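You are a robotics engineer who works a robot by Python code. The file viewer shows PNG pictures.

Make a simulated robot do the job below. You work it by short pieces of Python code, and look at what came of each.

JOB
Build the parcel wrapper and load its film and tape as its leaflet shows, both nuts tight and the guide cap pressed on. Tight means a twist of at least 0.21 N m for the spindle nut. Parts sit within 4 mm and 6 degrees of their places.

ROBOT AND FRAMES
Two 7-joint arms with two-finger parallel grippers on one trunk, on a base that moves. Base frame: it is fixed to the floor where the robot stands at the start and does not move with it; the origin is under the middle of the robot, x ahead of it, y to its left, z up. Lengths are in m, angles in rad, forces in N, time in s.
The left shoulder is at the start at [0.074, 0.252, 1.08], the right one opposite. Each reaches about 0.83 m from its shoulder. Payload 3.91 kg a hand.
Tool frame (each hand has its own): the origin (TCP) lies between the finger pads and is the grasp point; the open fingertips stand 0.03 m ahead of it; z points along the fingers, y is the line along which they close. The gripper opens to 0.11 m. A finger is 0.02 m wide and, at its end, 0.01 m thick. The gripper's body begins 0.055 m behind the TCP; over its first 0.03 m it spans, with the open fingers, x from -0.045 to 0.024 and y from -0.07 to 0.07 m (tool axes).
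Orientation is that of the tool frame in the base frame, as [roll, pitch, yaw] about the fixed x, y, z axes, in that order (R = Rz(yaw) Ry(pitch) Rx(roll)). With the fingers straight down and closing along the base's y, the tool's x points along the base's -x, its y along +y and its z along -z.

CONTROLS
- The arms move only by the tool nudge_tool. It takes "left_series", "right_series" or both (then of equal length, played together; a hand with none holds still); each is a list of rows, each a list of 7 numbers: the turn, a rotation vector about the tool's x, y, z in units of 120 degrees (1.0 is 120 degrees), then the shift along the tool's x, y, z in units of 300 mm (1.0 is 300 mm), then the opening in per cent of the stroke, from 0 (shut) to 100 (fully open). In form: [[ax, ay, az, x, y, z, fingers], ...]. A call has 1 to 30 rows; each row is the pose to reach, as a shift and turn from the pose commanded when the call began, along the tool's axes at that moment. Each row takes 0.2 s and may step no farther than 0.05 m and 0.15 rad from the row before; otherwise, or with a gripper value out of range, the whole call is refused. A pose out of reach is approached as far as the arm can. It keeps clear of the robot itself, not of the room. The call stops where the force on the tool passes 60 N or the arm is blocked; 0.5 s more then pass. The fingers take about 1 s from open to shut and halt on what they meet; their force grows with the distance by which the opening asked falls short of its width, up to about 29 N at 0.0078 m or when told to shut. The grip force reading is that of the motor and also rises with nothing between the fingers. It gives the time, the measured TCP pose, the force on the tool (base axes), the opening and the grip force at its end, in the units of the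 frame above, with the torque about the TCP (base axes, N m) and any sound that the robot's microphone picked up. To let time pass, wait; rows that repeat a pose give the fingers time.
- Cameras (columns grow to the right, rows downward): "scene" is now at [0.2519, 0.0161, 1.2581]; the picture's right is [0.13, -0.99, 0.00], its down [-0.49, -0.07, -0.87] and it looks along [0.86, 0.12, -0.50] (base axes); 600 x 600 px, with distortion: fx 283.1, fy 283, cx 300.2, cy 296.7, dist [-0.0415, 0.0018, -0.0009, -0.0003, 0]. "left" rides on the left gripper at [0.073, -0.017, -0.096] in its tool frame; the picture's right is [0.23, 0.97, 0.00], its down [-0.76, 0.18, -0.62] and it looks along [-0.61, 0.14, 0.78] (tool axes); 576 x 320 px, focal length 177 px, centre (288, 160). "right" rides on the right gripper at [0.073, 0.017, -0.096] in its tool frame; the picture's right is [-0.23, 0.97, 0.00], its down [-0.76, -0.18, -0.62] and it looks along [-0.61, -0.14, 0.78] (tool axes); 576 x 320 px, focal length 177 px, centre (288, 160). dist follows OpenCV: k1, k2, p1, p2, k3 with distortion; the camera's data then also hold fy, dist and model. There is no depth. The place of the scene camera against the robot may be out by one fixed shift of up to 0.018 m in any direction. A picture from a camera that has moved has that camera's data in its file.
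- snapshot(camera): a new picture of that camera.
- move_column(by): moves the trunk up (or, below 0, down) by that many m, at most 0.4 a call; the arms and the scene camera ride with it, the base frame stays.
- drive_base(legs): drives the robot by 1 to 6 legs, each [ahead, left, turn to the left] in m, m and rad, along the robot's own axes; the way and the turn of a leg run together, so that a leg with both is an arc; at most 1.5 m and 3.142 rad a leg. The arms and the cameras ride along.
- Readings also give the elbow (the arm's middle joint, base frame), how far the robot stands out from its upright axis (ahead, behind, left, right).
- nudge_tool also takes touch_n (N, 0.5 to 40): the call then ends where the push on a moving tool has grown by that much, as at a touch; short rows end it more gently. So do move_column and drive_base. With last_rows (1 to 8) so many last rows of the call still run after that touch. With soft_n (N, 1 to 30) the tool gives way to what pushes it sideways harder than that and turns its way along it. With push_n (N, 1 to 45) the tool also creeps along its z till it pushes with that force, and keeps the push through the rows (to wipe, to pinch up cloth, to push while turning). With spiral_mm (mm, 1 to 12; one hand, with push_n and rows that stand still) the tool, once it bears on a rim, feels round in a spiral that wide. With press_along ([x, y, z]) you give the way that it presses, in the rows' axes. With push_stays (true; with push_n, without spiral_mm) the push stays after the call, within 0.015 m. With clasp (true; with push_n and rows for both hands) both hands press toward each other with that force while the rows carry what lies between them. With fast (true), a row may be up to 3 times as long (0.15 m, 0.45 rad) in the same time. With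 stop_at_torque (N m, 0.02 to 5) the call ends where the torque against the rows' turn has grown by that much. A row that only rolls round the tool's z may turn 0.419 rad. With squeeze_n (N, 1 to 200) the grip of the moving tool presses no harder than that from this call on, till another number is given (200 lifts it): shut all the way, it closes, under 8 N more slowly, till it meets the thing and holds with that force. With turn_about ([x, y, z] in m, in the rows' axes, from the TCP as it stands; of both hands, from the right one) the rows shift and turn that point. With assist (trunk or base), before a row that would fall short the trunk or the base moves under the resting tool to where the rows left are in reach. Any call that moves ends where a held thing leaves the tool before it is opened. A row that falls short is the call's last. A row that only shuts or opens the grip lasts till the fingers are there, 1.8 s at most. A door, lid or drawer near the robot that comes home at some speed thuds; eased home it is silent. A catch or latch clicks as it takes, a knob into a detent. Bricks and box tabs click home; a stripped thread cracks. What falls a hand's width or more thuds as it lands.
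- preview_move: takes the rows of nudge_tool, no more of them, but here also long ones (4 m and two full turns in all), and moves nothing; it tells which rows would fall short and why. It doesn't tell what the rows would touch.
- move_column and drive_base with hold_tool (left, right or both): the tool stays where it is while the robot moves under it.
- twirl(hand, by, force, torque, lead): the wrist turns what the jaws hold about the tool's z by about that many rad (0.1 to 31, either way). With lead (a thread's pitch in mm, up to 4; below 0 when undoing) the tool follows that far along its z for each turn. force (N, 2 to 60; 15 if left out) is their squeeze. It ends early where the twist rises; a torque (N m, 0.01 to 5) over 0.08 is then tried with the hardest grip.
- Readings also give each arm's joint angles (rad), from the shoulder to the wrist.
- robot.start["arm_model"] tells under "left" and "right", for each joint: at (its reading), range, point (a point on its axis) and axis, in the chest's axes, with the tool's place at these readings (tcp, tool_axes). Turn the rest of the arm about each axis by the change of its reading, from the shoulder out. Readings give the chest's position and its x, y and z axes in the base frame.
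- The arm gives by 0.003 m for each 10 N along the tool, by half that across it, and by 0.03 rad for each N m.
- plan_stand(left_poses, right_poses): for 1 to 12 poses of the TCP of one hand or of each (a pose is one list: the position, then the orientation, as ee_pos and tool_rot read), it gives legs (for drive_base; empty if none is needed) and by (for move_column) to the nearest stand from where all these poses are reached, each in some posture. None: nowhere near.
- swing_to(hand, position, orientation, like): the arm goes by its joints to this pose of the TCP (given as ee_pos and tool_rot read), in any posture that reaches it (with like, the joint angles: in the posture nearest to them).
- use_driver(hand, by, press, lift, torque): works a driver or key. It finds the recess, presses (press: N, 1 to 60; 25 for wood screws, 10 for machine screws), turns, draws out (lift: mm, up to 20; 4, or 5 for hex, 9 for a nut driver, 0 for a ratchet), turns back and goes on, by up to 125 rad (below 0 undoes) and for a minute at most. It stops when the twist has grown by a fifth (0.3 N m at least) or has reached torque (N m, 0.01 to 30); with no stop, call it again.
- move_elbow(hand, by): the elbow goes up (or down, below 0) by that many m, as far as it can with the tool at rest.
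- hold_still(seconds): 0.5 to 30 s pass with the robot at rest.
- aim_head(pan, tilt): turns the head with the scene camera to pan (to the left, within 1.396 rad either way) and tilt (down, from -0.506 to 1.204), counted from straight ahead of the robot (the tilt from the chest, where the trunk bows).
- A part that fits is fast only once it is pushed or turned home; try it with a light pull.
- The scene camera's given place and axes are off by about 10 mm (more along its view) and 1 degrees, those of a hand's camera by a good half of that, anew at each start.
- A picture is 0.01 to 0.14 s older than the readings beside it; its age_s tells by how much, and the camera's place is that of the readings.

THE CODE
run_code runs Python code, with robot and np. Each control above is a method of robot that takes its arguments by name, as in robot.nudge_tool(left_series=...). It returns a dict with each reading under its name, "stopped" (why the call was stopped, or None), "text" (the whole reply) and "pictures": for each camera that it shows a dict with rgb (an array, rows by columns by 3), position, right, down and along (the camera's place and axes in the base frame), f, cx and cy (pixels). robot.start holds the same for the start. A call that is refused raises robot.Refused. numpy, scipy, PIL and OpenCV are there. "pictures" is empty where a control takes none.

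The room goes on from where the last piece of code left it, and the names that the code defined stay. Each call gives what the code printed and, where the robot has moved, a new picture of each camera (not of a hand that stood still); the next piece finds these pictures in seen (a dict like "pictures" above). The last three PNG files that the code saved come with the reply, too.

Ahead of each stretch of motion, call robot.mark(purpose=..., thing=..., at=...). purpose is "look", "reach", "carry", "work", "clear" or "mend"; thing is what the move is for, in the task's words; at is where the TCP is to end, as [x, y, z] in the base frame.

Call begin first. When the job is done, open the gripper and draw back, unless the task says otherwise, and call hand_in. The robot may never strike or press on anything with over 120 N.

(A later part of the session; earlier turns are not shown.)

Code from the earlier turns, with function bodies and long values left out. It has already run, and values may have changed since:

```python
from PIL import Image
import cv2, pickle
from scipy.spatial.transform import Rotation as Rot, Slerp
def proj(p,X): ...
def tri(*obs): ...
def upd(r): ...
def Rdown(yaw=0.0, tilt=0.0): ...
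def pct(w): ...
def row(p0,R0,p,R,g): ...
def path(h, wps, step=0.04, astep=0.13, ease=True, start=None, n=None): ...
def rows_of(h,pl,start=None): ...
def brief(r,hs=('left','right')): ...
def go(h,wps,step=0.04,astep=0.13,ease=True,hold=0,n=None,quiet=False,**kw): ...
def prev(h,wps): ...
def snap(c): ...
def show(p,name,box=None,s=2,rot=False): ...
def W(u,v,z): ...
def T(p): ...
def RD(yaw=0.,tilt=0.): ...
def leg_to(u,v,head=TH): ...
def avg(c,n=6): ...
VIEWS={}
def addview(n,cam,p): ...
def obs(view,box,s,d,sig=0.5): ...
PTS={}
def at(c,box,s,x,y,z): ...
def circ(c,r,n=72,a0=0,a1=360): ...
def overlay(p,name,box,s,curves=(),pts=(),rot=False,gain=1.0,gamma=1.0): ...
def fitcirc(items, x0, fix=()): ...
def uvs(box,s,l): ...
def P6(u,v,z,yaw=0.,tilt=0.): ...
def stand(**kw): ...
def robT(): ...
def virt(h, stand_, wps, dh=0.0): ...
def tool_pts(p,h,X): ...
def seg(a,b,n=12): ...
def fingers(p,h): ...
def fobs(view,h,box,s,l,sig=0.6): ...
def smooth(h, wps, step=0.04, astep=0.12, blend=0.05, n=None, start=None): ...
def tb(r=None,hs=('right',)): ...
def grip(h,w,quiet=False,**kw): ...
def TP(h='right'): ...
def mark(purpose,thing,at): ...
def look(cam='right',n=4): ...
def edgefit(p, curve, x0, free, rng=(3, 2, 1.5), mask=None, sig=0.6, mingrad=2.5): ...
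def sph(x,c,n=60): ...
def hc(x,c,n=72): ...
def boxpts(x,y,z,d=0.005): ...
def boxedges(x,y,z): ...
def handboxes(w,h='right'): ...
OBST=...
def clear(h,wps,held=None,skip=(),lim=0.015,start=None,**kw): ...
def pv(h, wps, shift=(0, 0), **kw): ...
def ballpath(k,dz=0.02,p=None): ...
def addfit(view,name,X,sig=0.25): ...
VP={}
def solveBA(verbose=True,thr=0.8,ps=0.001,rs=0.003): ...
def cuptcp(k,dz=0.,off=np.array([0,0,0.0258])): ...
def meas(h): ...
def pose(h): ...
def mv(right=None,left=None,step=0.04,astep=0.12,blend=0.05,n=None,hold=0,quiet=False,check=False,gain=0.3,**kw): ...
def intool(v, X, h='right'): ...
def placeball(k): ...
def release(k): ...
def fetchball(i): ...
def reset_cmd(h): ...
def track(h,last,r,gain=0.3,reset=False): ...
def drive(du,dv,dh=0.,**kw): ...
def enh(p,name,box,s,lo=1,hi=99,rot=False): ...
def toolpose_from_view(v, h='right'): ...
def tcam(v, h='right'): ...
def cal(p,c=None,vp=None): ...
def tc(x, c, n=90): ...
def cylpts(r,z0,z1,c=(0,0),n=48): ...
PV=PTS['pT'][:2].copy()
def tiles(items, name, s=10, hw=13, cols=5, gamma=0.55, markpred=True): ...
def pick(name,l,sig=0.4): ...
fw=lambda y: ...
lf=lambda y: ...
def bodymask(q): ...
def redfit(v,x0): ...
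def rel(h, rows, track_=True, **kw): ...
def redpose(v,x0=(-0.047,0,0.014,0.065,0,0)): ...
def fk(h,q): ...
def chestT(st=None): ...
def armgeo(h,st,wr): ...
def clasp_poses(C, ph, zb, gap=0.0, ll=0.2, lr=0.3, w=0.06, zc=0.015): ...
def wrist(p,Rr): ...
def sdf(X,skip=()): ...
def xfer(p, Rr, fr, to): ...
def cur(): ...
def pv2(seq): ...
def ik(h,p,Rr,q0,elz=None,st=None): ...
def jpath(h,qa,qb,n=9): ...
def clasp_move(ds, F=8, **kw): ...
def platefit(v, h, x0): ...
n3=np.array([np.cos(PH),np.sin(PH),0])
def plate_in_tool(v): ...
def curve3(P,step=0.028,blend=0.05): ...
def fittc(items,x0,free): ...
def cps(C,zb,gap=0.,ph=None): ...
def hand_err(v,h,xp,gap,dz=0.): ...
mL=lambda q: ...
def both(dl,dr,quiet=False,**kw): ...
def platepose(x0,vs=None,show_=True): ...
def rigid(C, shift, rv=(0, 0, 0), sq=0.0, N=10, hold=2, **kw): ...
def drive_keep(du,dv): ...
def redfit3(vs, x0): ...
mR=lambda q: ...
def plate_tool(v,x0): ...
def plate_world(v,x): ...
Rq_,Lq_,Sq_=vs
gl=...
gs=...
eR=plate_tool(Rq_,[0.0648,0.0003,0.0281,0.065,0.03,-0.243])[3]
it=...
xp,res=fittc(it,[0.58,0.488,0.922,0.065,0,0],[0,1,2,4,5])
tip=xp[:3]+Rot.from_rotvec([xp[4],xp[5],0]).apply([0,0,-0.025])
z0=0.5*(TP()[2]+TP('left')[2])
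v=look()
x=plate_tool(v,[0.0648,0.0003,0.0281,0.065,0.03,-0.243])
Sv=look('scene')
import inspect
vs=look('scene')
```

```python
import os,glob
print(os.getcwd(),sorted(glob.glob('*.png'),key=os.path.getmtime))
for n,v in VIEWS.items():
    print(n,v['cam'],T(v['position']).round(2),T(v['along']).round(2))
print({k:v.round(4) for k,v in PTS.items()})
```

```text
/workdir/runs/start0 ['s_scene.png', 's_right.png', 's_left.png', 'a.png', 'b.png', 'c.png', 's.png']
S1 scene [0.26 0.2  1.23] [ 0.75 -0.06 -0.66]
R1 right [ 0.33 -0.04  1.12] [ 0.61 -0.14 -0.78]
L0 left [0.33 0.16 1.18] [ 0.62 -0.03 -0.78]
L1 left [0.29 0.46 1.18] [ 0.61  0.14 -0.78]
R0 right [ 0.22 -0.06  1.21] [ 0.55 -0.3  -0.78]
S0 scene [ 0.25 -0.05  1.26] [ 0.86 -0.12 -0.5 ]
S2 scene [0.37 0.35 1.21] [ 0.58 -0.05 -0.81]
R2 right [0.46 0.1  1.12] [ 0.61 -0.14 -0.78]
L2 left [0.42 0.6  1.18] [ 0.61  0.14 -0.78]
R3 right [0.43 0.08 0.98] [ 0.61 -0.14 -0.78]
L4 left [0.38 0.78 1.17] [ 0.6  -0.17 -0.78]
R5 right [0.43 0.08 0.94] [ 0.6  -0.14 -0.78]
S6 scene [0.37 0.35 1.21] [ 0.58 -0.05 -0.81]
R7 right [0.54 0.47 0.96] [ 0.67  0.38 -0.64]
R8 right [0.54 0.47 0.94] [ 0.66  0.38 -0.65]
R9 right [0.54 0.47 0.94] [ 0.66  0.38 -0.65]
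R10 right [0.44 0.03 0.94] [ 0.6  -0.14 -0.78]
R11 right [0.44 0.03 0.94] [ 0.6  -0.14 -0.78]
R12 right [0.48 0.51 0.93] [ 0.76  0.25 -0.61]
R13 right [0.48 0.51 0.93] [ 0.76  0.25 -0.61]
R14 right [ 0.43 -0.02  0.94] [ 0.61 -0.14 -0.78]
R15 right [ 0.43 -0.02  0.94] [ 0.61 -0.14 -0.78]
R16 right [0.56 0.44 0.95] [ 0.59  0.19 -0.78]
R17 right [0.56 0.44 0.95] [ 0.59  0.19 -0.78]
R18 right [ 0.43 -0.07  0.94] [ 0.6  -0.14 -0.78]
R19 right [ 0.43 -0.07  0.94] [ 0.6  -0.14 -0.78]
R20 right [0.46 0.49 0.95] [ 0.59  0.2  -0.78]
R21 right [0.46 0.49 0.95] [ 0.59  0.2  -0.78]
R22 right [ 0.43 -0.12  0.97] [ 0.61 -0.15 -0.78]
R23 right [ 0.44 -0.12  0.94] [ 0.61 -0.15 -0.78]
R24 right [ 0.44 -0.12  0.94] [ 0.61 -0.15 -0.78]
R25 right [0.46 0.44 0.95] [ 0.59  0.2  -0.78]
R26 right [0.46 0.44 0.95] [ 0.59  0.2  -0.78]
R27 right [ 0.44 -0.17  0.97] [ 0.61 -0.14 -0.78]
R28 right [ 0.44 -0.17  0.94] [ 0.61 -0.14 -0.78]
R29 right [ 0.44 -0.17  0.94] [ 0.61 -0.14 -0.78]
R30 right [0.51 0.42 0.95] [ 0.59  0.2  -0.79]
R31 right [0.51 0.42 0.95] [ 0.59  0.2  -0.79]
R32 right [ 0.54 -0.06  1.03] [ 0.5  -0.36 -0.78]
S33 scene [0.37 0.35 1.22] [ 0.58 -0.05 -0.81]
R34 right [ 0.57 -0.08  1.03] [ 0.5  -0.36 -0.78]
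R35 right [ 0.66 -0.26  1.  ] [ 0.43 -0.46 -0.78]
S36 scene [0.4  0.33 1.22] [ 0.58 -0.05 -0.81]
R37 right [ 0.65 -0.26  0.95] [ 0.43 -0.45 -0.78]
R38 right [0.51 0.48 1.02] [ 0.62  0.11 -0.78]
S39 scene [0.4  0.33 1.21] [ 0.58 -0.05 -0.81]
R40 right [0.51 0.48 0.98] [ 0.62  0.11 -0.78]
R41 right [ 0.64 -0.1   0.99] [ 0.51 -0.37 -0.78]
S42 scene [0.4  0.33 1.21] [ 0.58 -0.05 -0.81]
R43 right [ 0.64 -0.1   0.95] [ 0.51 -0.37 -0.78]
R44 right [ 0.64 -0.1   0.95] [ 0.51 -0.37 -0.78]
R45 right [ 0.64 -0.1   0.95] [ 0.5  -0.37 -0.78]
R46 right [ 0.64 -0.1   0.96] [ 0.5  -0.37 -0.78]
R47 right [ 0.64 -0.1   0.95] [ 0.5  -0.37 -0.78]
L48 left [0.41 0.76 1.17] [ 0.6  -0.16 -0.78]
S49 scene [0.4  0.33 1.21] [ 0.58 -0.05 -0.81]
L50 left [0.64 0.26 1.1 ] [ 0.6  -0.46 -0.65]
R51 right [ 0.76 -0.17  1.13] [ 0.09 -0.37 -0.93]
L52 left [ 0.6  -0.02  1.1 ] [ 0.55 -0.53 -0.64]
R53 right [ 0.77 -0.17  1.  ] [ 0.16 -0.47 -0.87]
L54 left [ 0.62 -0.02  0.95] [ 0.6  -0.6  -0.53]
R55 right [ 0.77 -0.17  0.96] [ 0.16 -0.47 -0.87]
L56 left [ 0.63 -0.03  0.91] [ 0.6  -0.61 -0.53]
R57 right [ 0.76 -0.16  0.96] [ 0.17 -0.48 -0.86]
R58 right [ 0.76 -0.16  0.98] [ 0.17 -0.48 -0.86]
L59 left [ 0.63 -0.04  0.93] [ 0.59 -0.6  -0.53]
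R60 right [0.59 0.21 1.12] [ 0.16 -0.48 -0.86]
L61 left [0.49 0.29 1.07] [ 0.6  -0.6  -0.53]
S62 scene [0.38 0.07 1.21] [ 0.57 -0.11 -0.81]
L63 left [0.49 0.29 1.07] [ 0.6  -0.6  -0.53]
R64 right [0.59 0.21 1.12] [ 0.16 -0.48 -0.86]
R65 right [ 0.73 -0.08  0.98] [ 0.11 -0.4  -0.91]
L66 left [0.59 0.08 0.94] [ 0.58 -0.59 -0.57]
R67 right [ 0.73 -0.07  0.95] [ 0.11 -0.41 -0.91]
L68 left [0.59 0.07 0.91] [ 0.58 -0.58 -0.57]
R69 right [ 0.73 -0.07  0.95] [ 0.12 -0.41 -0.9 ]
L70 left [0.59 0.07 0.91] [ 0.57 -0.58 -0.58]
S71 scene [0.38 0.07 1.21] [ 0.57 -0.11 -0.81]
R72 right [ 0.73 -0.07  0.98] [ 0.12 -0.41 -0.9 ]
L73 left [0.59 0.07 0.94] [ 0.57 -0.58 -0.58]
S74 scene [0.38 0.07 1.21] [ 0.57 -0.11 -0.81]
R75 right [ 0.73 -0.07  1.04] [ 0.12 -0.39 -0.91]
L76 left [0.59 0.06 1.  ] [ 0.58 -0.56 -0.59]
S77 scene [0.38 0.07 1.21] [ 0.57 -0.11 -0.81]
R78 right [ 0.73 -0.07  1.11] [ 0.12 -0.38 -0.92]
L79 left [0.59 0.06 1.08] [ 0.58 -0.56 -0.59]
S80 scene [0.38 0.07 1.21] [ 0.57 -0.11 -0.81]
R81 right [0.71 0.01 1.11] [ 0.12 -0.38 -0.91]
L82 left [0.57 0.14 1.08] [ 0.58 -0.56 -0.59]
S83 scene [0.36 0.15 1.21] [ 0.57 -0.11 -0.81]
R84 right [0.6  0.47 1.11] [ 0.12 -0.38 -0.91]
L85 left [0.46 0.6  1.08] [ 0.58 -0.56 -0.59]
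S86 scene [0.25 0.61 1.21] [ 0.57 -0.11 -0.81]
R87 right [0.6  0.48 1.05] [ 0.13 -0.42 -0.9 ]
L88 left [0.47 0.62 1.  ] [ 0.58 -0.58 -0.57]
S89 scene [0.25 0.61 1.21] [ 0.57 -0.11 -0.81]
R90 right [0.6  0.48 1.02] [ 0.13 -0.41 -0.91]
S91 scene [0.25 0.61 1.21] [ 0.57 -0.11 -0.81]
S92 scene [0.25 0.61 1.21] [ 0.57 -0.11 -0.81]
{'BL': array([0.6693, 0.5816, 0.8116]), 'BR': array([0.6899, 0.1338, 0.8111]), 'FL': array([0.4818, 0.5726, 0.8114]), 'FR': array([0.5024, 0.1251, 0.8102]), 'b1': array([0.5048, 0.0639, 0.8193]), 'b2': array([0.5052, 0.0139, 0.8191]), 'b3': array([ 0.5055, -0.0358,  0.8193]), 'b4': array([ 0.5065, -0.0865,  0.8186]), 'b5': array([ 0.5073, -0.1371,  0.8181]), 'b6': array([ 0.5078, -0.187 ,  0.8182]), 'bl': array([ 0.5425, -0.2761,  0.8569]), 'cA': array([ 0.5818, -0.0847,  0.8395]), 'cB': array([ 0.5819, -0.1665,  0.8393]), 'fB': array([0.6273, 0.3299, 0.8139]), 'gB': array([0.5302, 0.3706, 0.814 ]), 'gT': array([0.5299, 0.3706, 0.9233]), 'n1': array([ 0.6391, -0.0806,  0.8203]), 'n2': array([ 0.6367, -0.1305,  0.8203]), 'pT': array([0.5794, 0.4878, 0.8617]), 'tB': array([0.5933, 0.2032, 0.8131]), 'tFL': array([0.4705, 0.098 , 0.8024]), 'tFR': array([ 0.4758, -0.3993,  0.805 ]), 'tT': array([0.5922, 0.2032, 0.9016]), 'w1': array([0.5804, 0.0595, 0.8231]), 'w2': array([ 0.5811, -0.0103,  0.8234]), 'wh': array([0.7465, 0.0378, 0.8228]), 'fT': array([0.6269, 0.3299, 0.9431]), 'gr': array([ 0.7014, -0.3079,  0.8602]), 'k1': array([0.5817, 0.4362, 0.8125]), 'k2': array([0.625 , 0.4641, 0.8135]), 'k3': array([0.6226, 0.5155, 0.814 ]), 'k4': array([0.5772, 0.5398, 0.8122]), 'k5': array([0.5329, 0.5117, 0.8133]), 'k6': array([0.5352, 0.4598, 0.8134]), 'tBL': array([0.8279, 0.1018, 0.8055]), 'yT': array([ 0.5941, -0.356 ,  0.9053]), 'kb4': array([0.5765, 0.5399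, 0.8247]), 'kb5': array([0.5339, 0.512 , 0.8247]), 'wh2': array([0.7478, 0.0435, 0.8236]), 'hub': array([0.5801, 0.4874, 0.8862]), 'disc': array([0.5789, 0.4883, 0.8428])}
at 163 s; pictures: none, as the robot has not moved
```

```python
def rect_leaf(vn,name,s=2600):
    p=VIEWS[vn];c=cal(p)
    vv,ll=np.meshgrid(np.arange(0.19,-0.255,-1/s),np.arange(0.33,-0.005,-1/s))
    X=np.stack([0.867+0.5*ll,vv,0.80+0.866*ll],-1).reshape(-1,3)
    q=proj(c,X).reshape(vv.shape+(2,)).astype(np.float32)
    im=cv2.remap(p['rgb'],q[...,0]-0.5,q[...,1]-0.5,cv2.INTER_CUBIC)
    Image.fromarray(im).save(name+'.png')
rect_leaf('S0','a');rect_leaf('S2','b');rect_leaf('S36','c')
```

```text
at 163 s; pictures: a.png, b.png, c.png
```

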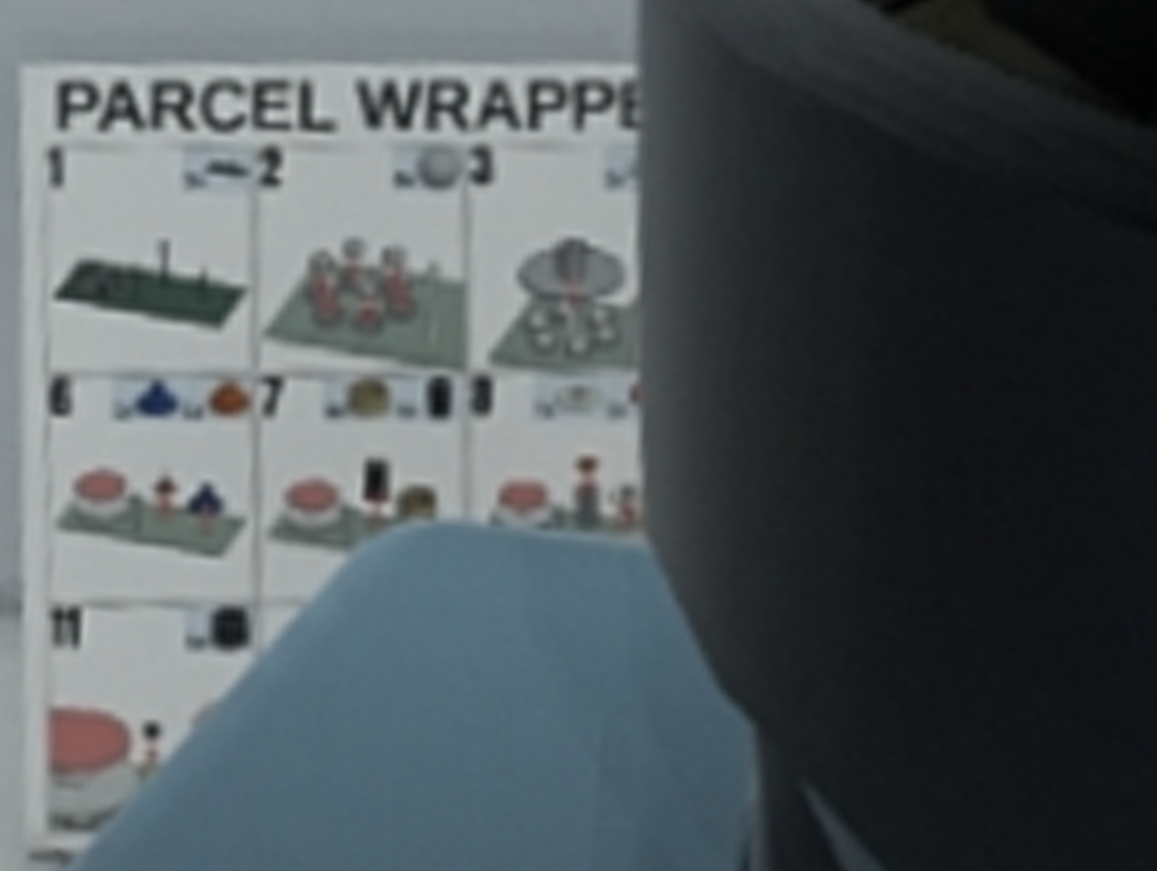

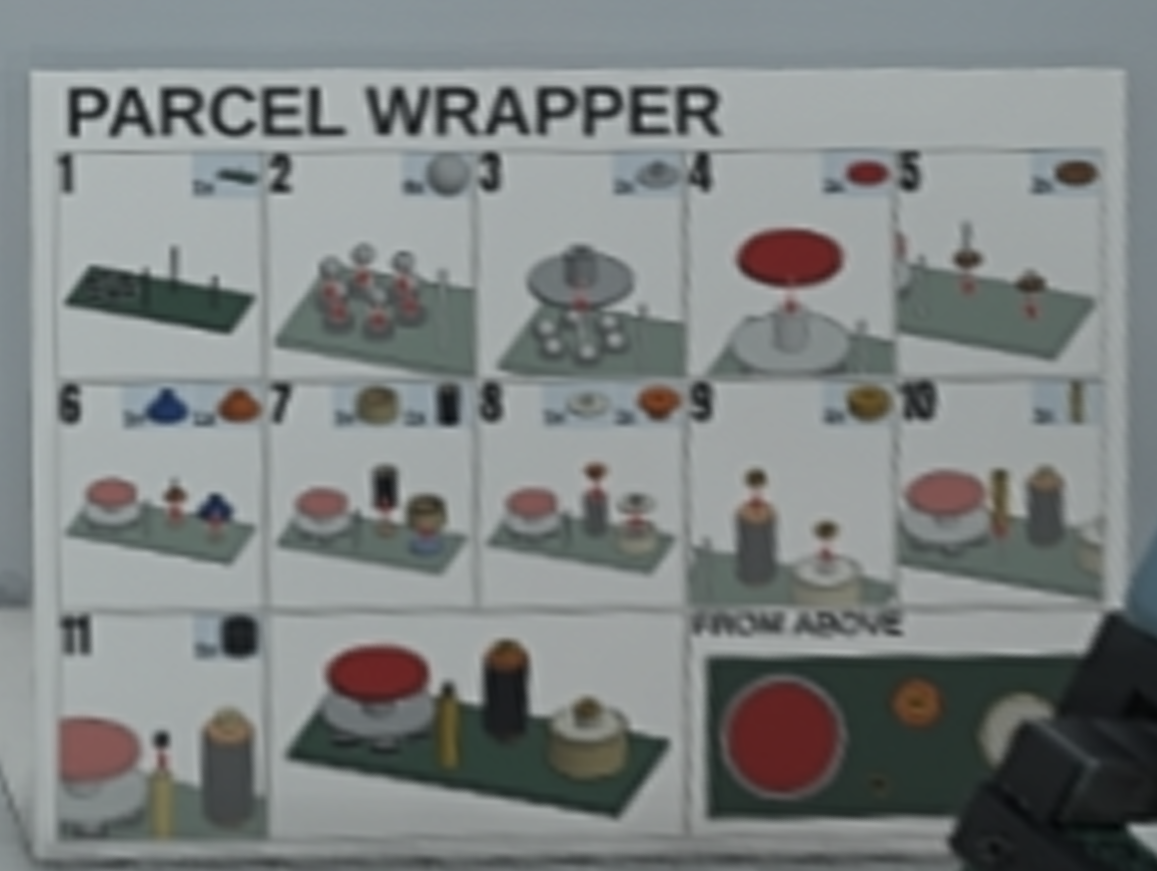

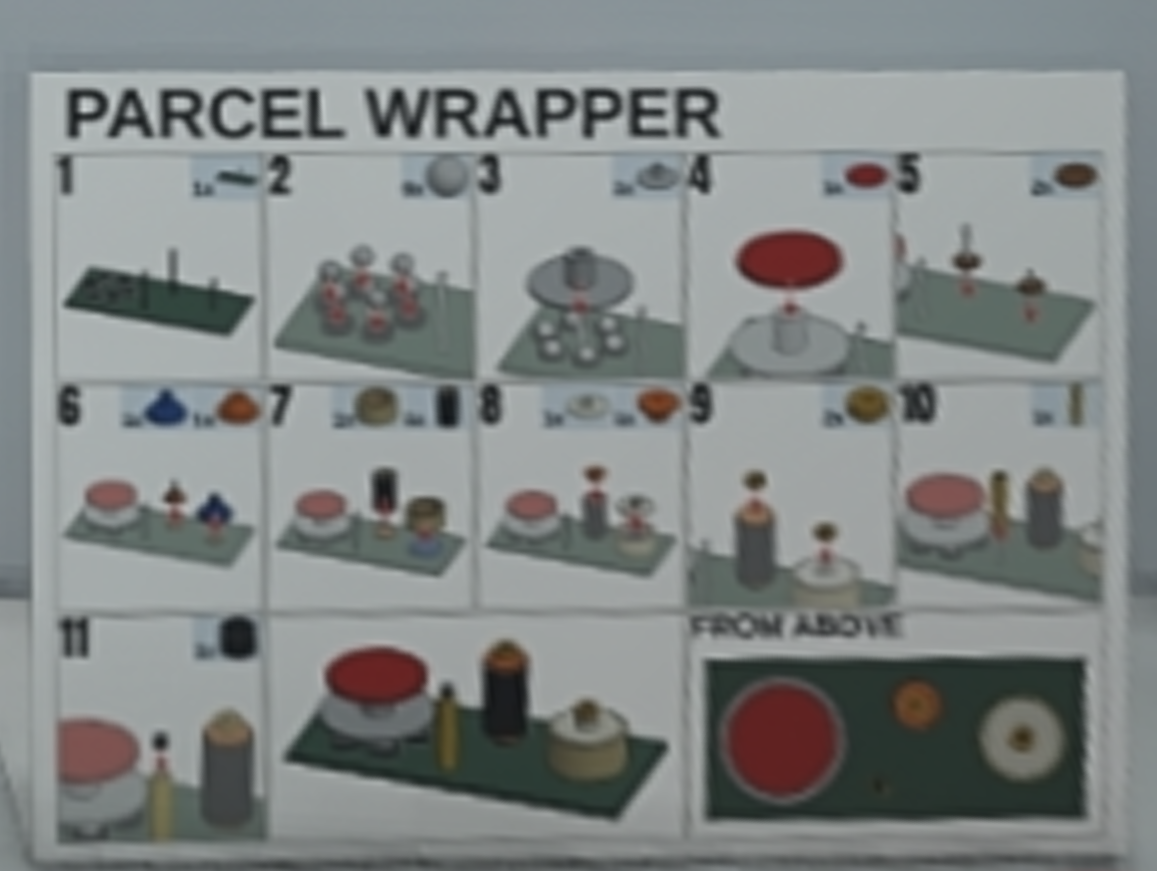

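```python
OBST['red']=(PV[0],PV[1],0.065,0.886,0.894)
pl,pr=TP('left'),TP('right');print(pl,pr,n3,cur())
wl=[(pl+0.012*n3+[0,0,0.002],None,None),(pl+0.025*n3+[0,0,0.07],None,None),((0.40,0.93,1.06),RD(-0.5,0.1),0.08)]
wr=[(pr-0.010*n3+[0,0,0.002],None,None),(pr-0.016*n3+[0,0,0.09],None,None),((0.47,0.41,1.04),RD(-0.1,0.0),0.07)]
clear('left',wl,skip=('red',),lim=0.03);clear('right',wr,skip=('red',),lim=0.03)
mv(right=wr,left=wl,check='only',blend=0.03)
enh(VIEWS['R22'],'a',(150,0,450,200),4);enh(VIEWS['R27'],'b',(150,0,450,200),4);enh(VIEWS['R5'],'c',(200,30,500,230),4)
```

```text
[0.5378 0.5454 0.9053] [0.6193 0.4288 0.9047] [-0.5736  0.8192  0.    ] (np.float64(0.030248238232169856), np.float64(0.637614808551252), -0.10469999999999999)
clearance {}
clearance {'filmsp': (0.0197, 'body', array([0.623, 0.423, 0.907]))}
13 every row is in reach
at 163 s; pictures: scene, a.png, b.png, c.png
```

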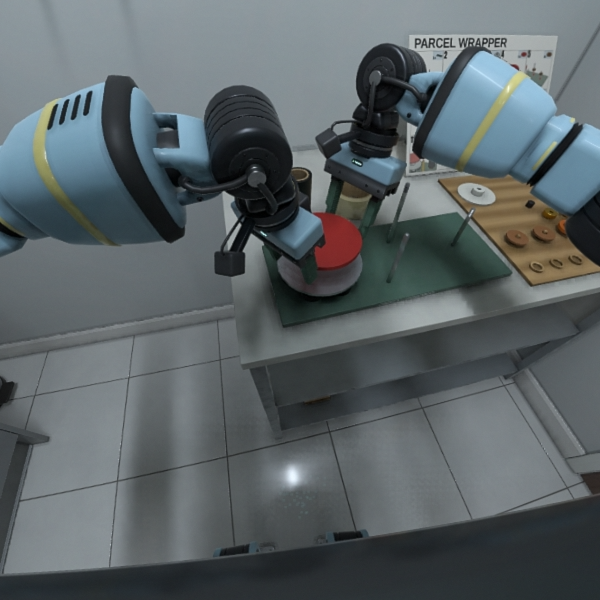

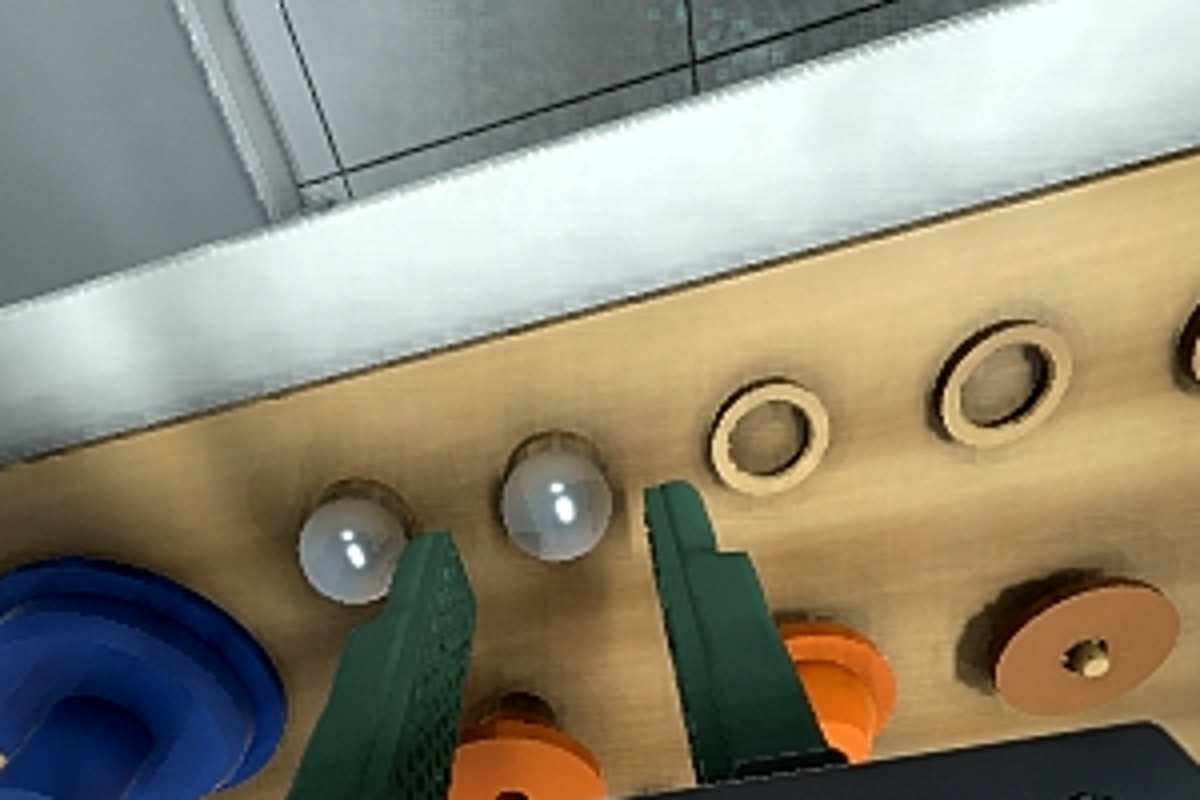

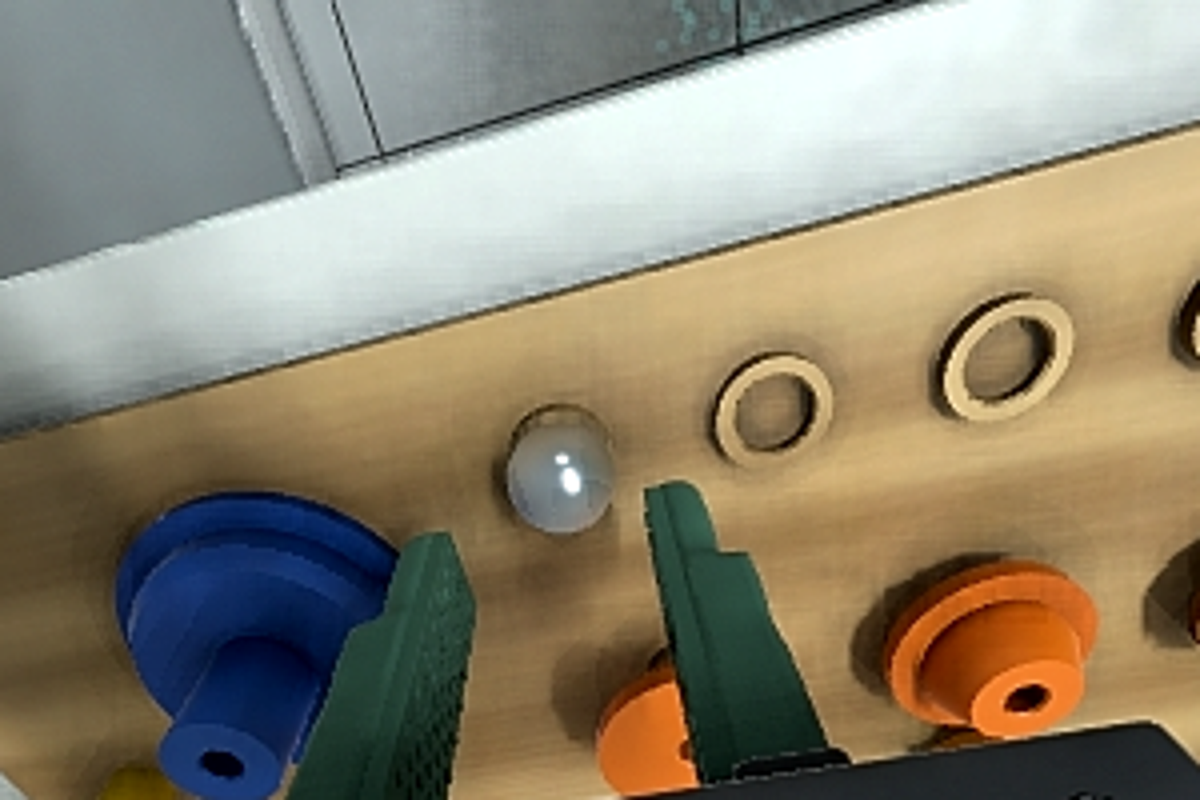

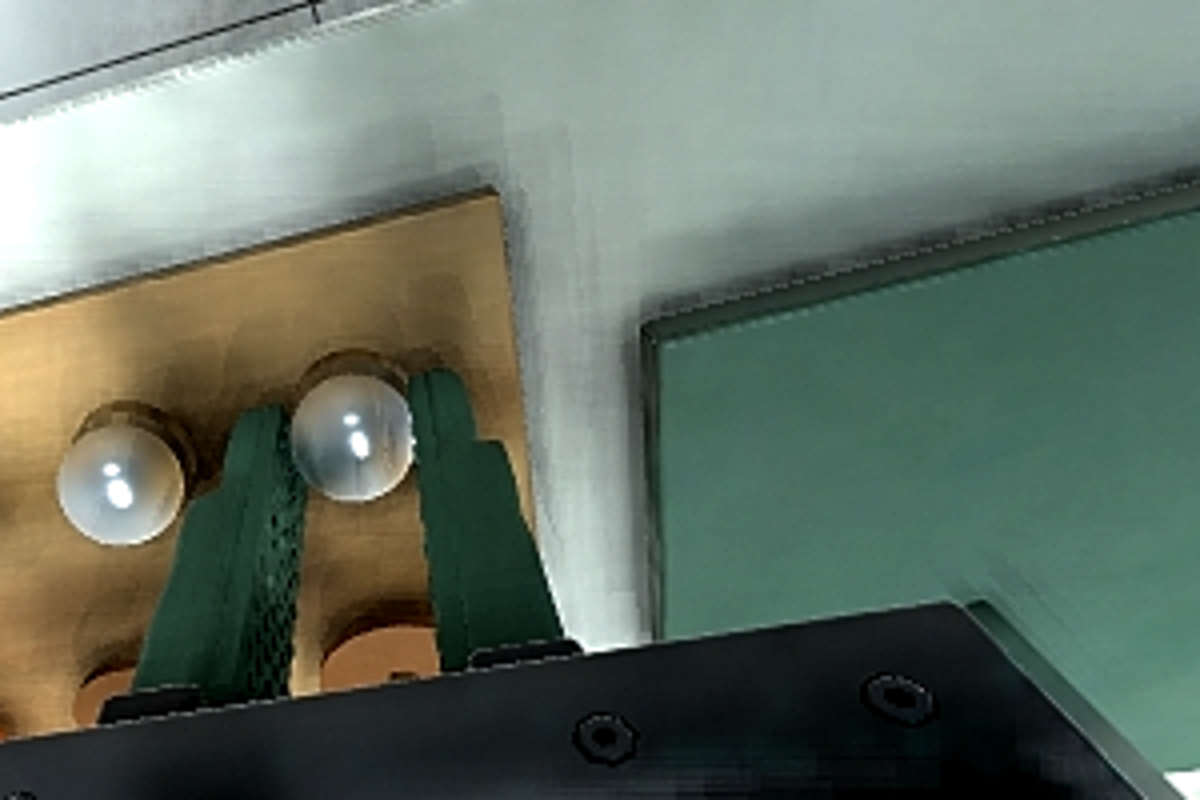

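```python
mark('clear','red platter',wr[-1][0])
r=mv(right=wr,left=wl,blend=0.03)
vs=look('scene');vr=look('right')
overlay(vs,'a',(240,150,420,330),6,[circ([PV[0],PV[1],0.894],0.065),circ([PV[0],PV[1],0.842],0.075)],gamma=0.7)
overlay(vr,'b',(0,0,576,320),2,[circ([PV[0],PV[1],0.894],0.065),circ([PV[0],PV[1],0.842],0.075)],gamma=0.7)
```

```text
t=165.9 stop=None
 right T[0.4703 0.4111 1.0397] rv[-0.    -0.    -0.101] F[-0.4 -0.5  0. ] M[ 0.01 -0.    0.01] w 0.0696 ff 0.1 elbow[0.32 0.16 1.15] q7 -1.922
 left T[0.4    0.9312 1.0594] rv[-0.026 -0.099 -0.5  ] F[0.9 0.3 0.1] M[-0.    0.02 -0.02] w 0.0801 ff 0.1 elbow[0.26 1.19 1.11] q7 -2.459
at 166 s; pictures: scene, right, left, a.png, b.png
```

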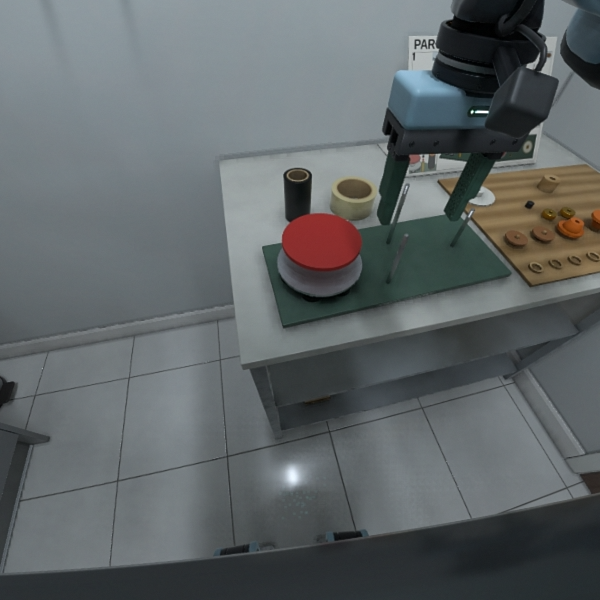

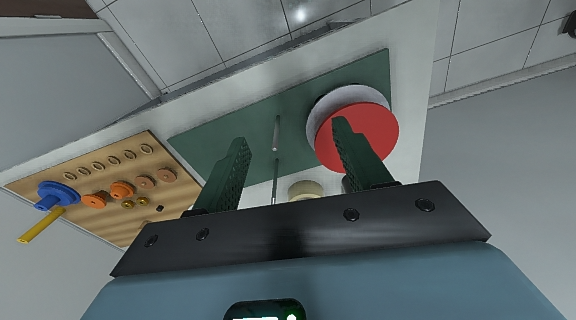

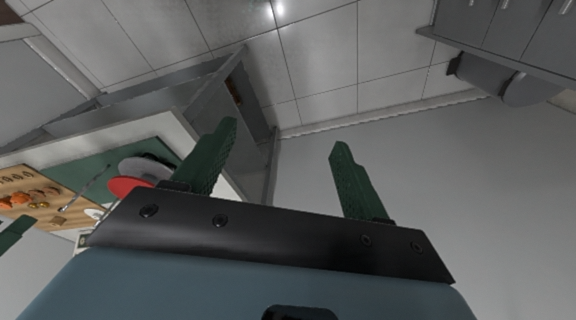

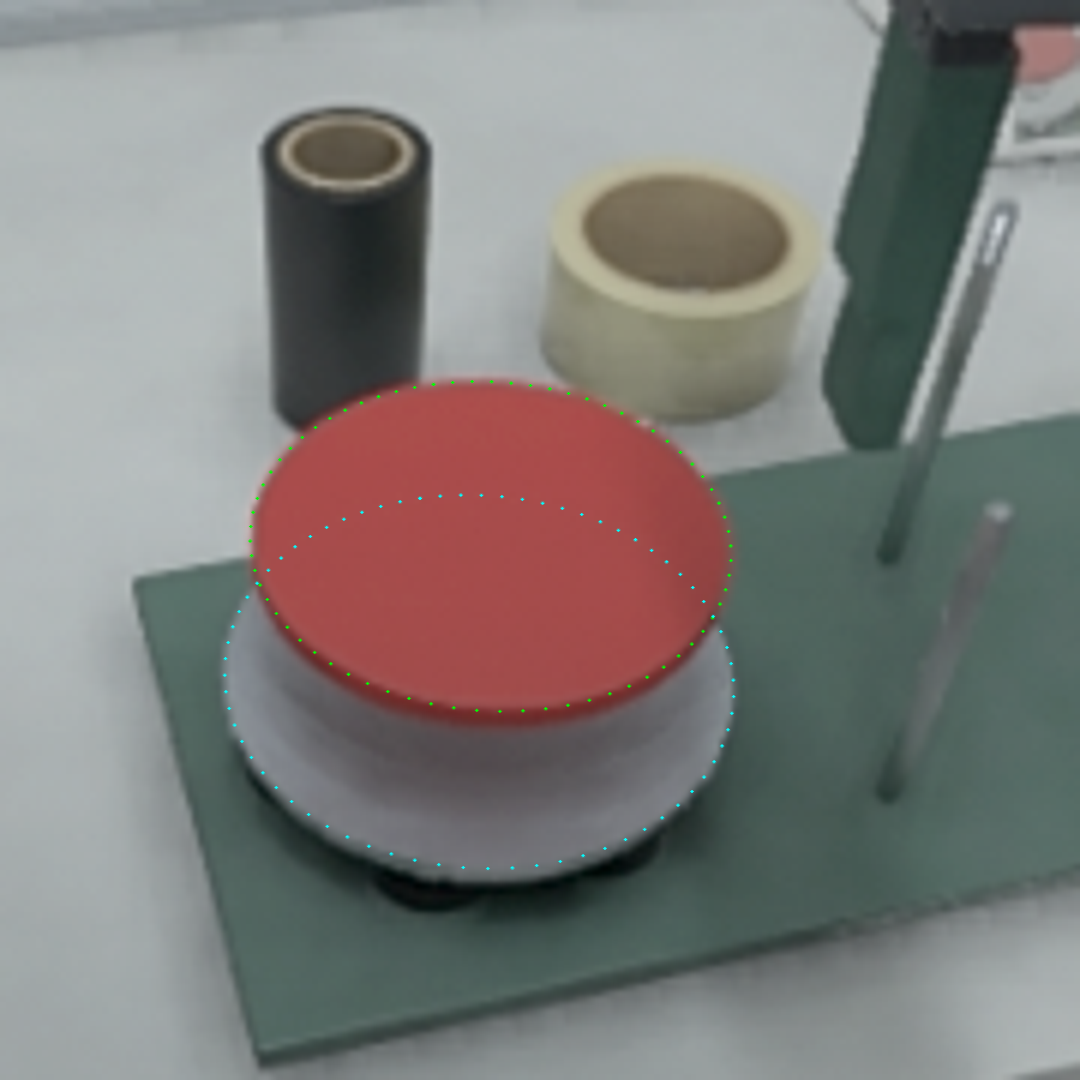

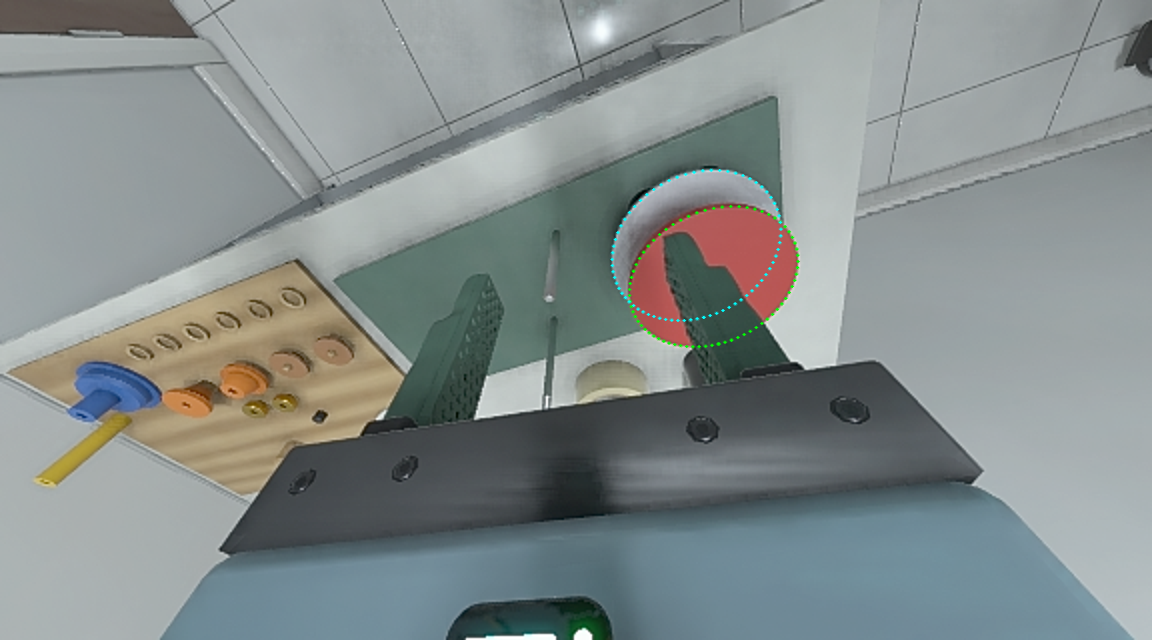

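```python
def crop_at(vn,X,hw,s,curves=(),gamma=0.7,rot=True):
    p=VIEWS[vn] if isinstance(vn,str) else vn;c=cal(p);u,v=proj(c,X);box=(int(u)-hw,int(v)-hw,int(u)+hw,int(v)+hw)
    a=(255*(p['rgb']/255.)**gamma).astype(np.uint8)
    im=np.array(Image.fromarray(a).crop(box).resize((2*hw*s,2*hw*s),Image.BICUBIC))
    cols=[(0,255,0),(0,255,255),(255,0,255),(255,255,0),(255,255,255),(0,128,255)]
    for i,cv_ in enumerate(curves):
        for x,y in (proj(c,cv_)-box[:2])*s:
            if np.isfinite(x) and abs(x)<1e4 and abs(y)<1e4: cv2.circle(im,(int(x*16),int(y*16)),14,cols[i%6],-1,cv2.LINE_AA,4)
    cv2.putText(im,f"{p['name']} {box[0]},{box[1]} x{s}",(3,14),0,0.5,(255,255,0),1)
    return im
def sheet(ims,name,cols=3):
    h=max(i.shape[0] for i in ims);w=max(i.shape[1] for i in ims);ims=[np.pad(i,((0,h-i.shape[0]),(0,w-i.shape[1]),(0,0))) for i in ims]
    while len(ims)%cols: ims.append(np.zeros_like(ims[0]))
    Image.fromarray(np.vstack([np.hstack(ims[i:i+cols]) for i in range(0,len(ims),cols)])).save(name+'.png')
w2=PTS['w2'];cA=PTS['cA']
cw=[circ([w2[0],w2[1],0.817],0.023,48)]
sheet([crop_at(v,w2,35,7,cw) for v in ['R22','R23','R3','R27','R32','S2']],'a')
cc=[circ([cA[0],cA[1],0.839],0.012,36),circ([cA[0],cA[1],0.817],0.026,48)]
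sheet([crop_at(v,cA-[0,0,.015],40,6,cc) for v in ['R27','R28','R3','R32','R10','S2']],'b')
```

```text
at 166 s; pictures: a.png, b.png
```

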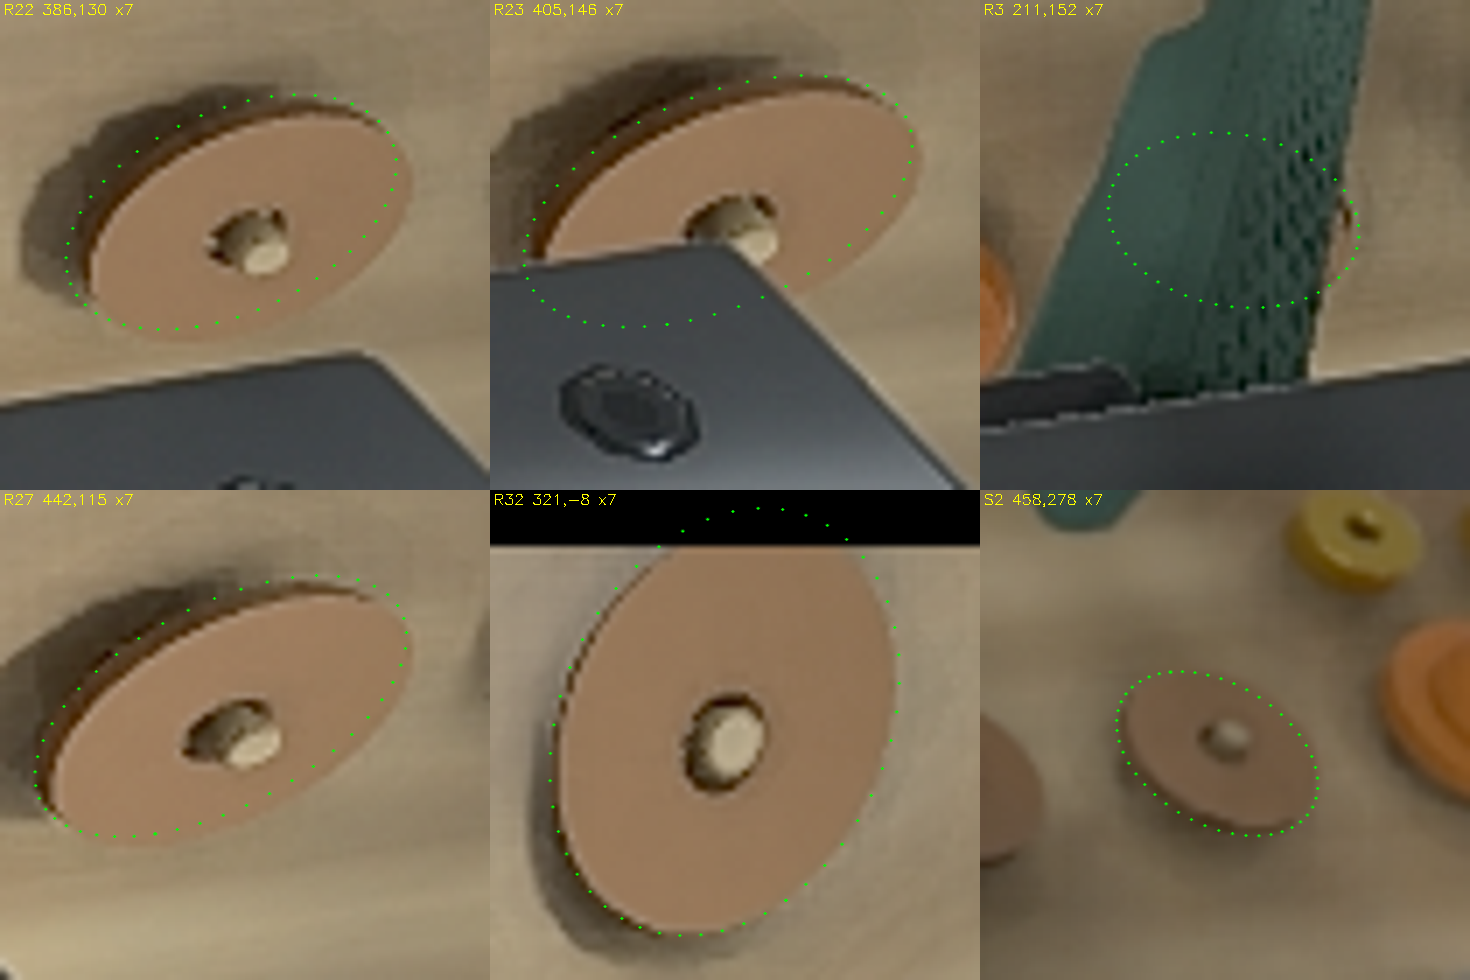

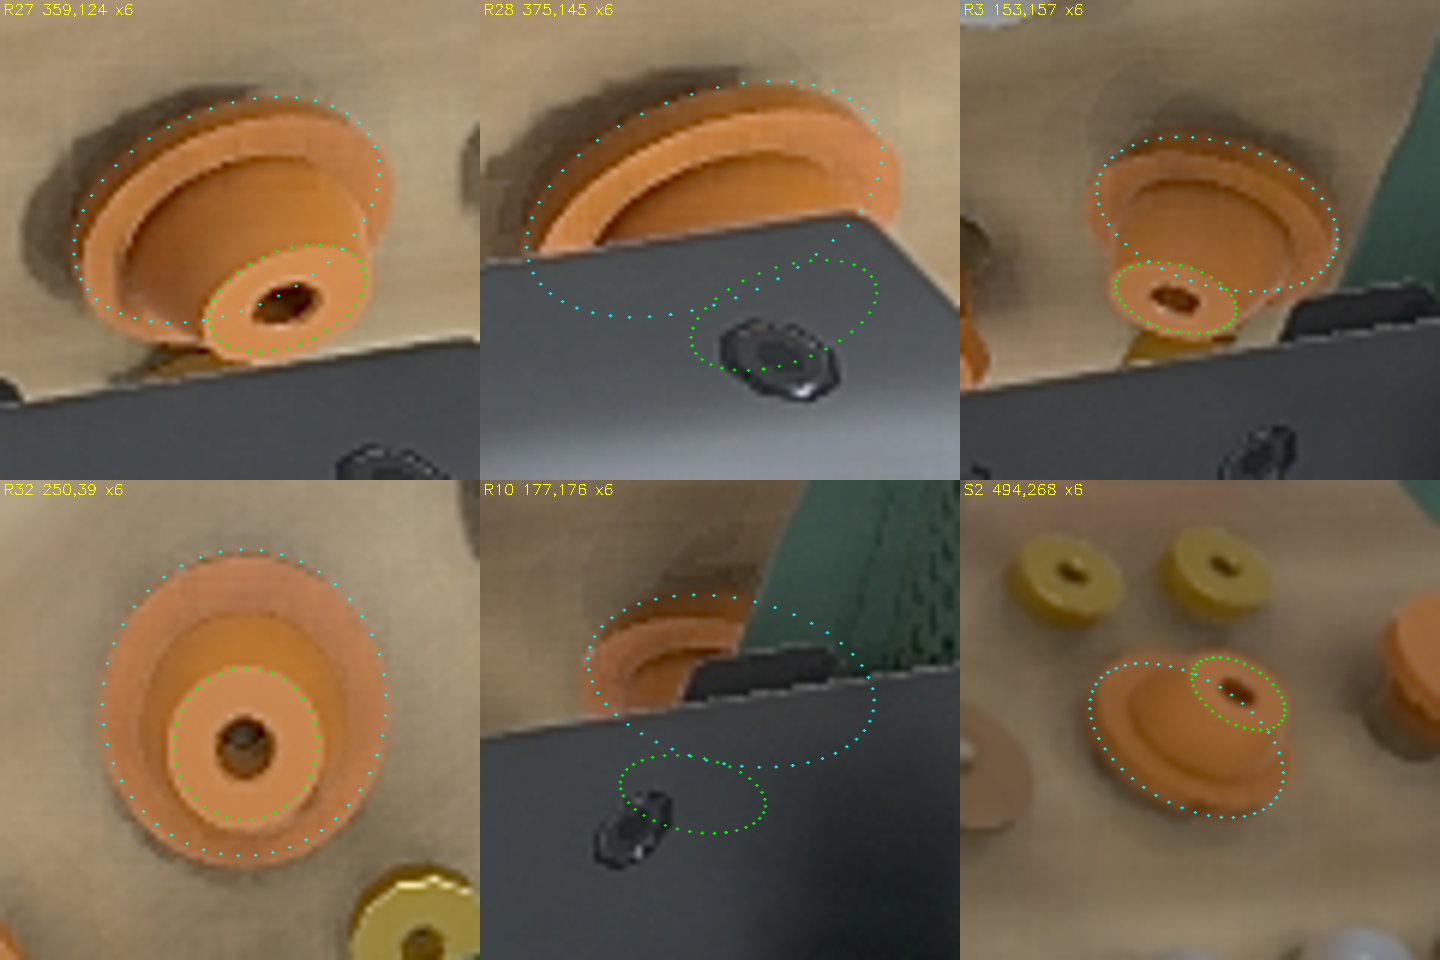

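```python
def mfit(views,x0,free=(0,1,2,3),rng=(2.5,1.5,1.2),arcs=None,mingrad=4,verbose=True):
    # multi-view horizontal circle fit on colour edges. arcs: 'all','far','near' relative to each camera
    x=np.array(x0,float);free=list(free)
    for R_ in rng:
        items=[]
        for vn in views:
            p=VIEWS[vn];c=cal(p);b=np.degrees(np.arctan2(*(c['position']-x[:3])[1::-1]))
            a0,a1={'all':(0,355),'far':(b+100,b+260),'near':(b-75,b+75)}[arcs or 'all']
            msk=(lambda q:bodymask(q)) if p['cam']=='right' and 0 else None
            _,_,n,e=edgefit(p,lambda y,c_:circ(y[:3],y[3],48,a0,a1),x,[0],rng=(R_,),mingrad=mingrad) if True else None
            items.append((vn,e))
        x,rms=fitcirc(items,x,fix=[i for i in range(4) if i not in free])
    if verbose: print(x.round(4),round(rms,2),[len(i[1]) for i in items])
    return x
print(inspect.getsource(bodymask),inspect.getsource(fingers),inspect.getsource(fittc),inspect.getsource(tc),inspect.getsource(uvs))
xw=mfit(['R22','R27','R32','S2'],[w2[0],w2[1],0.820,0.022],rng=(1.2,1,1))
xa=mfit(['R27','R32','R3','S2'],[cA[0],cA[1],0.840,0.013],rng=(1.2,1,1))
xf=mfit(['R27','R32','R3','R28'],[cA[0],cA[1],0.822,0.026],rng=(1.2,1,1),arcs='near')
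xh=mfit(['R27','R32','R3'],[cA[0],cA[1],0.840,0.0045],rng=(1.5,1,1))
xwh=mfit(['R32'],[w2[0],w2[1],0.820,0.0055],free=(0,1,3),rng=(1.2,1,1))
sheet([crop_at(v,w2,35,7,[circ(xw[:3],xw[3],48),circ(xw[:3]-[0,0,.003],xw[3],48),circ(xwh[:3],xwh[3],16)]) for v in ['R22','R23','R32']]+[crop_at(v,cA-[0,0,.015],40,6,[circ(xa[:3],xa[3],36),circ(xf[:3],xf[3],48),circ(xf[:3]-[0,0,.005],xf[3],48),circ(xf[:3],0.0185,48),circ(xh[:3],xh[3],16)]) for v in ['R27','R28','R32']],'a')
```

```text
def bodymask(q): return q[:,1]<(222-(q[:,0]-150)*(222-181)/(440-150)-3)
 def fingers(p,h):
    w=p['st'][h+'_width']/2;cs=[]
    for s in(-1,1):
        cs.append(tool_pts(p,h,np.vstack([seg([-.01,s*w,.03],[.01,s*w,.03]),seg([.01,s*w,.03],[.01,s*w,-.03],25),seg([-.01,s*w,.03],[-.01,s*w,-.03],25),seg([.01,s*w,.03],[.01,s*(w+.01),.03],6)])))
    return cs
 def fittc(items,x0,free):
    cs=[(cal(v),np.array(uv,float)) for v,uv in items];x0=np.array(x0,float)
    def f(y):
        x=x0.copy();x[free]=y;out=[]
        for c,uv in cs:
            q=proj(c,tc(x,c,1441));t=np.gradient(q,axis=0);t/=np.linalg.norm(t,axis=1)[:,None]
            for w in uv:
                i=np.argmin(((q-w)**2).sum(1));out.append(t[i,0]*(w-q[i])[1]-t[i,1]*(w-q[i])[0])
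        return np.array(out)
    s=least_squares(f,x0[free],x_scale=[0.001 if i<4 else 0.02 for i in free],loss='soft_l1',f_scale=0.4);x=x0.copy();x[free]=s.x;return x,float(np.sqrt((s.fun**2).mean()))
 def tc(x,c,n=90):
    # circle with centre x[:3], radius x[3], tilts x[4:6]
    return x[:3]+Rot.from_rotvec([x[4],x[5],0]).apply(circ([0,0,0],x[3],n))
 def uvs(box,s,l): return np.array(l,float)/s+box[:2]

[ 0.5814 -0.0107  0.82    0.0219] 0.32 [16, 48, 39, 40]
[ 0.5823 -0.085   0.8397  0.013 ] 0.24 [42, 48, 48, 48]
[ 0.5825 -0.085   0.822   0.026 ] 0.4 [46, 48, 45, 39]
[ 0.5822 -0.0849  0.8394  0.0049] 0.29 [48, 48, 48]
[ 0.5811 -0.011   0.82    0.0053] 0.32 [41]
at 166 s; pictures: a.png
```

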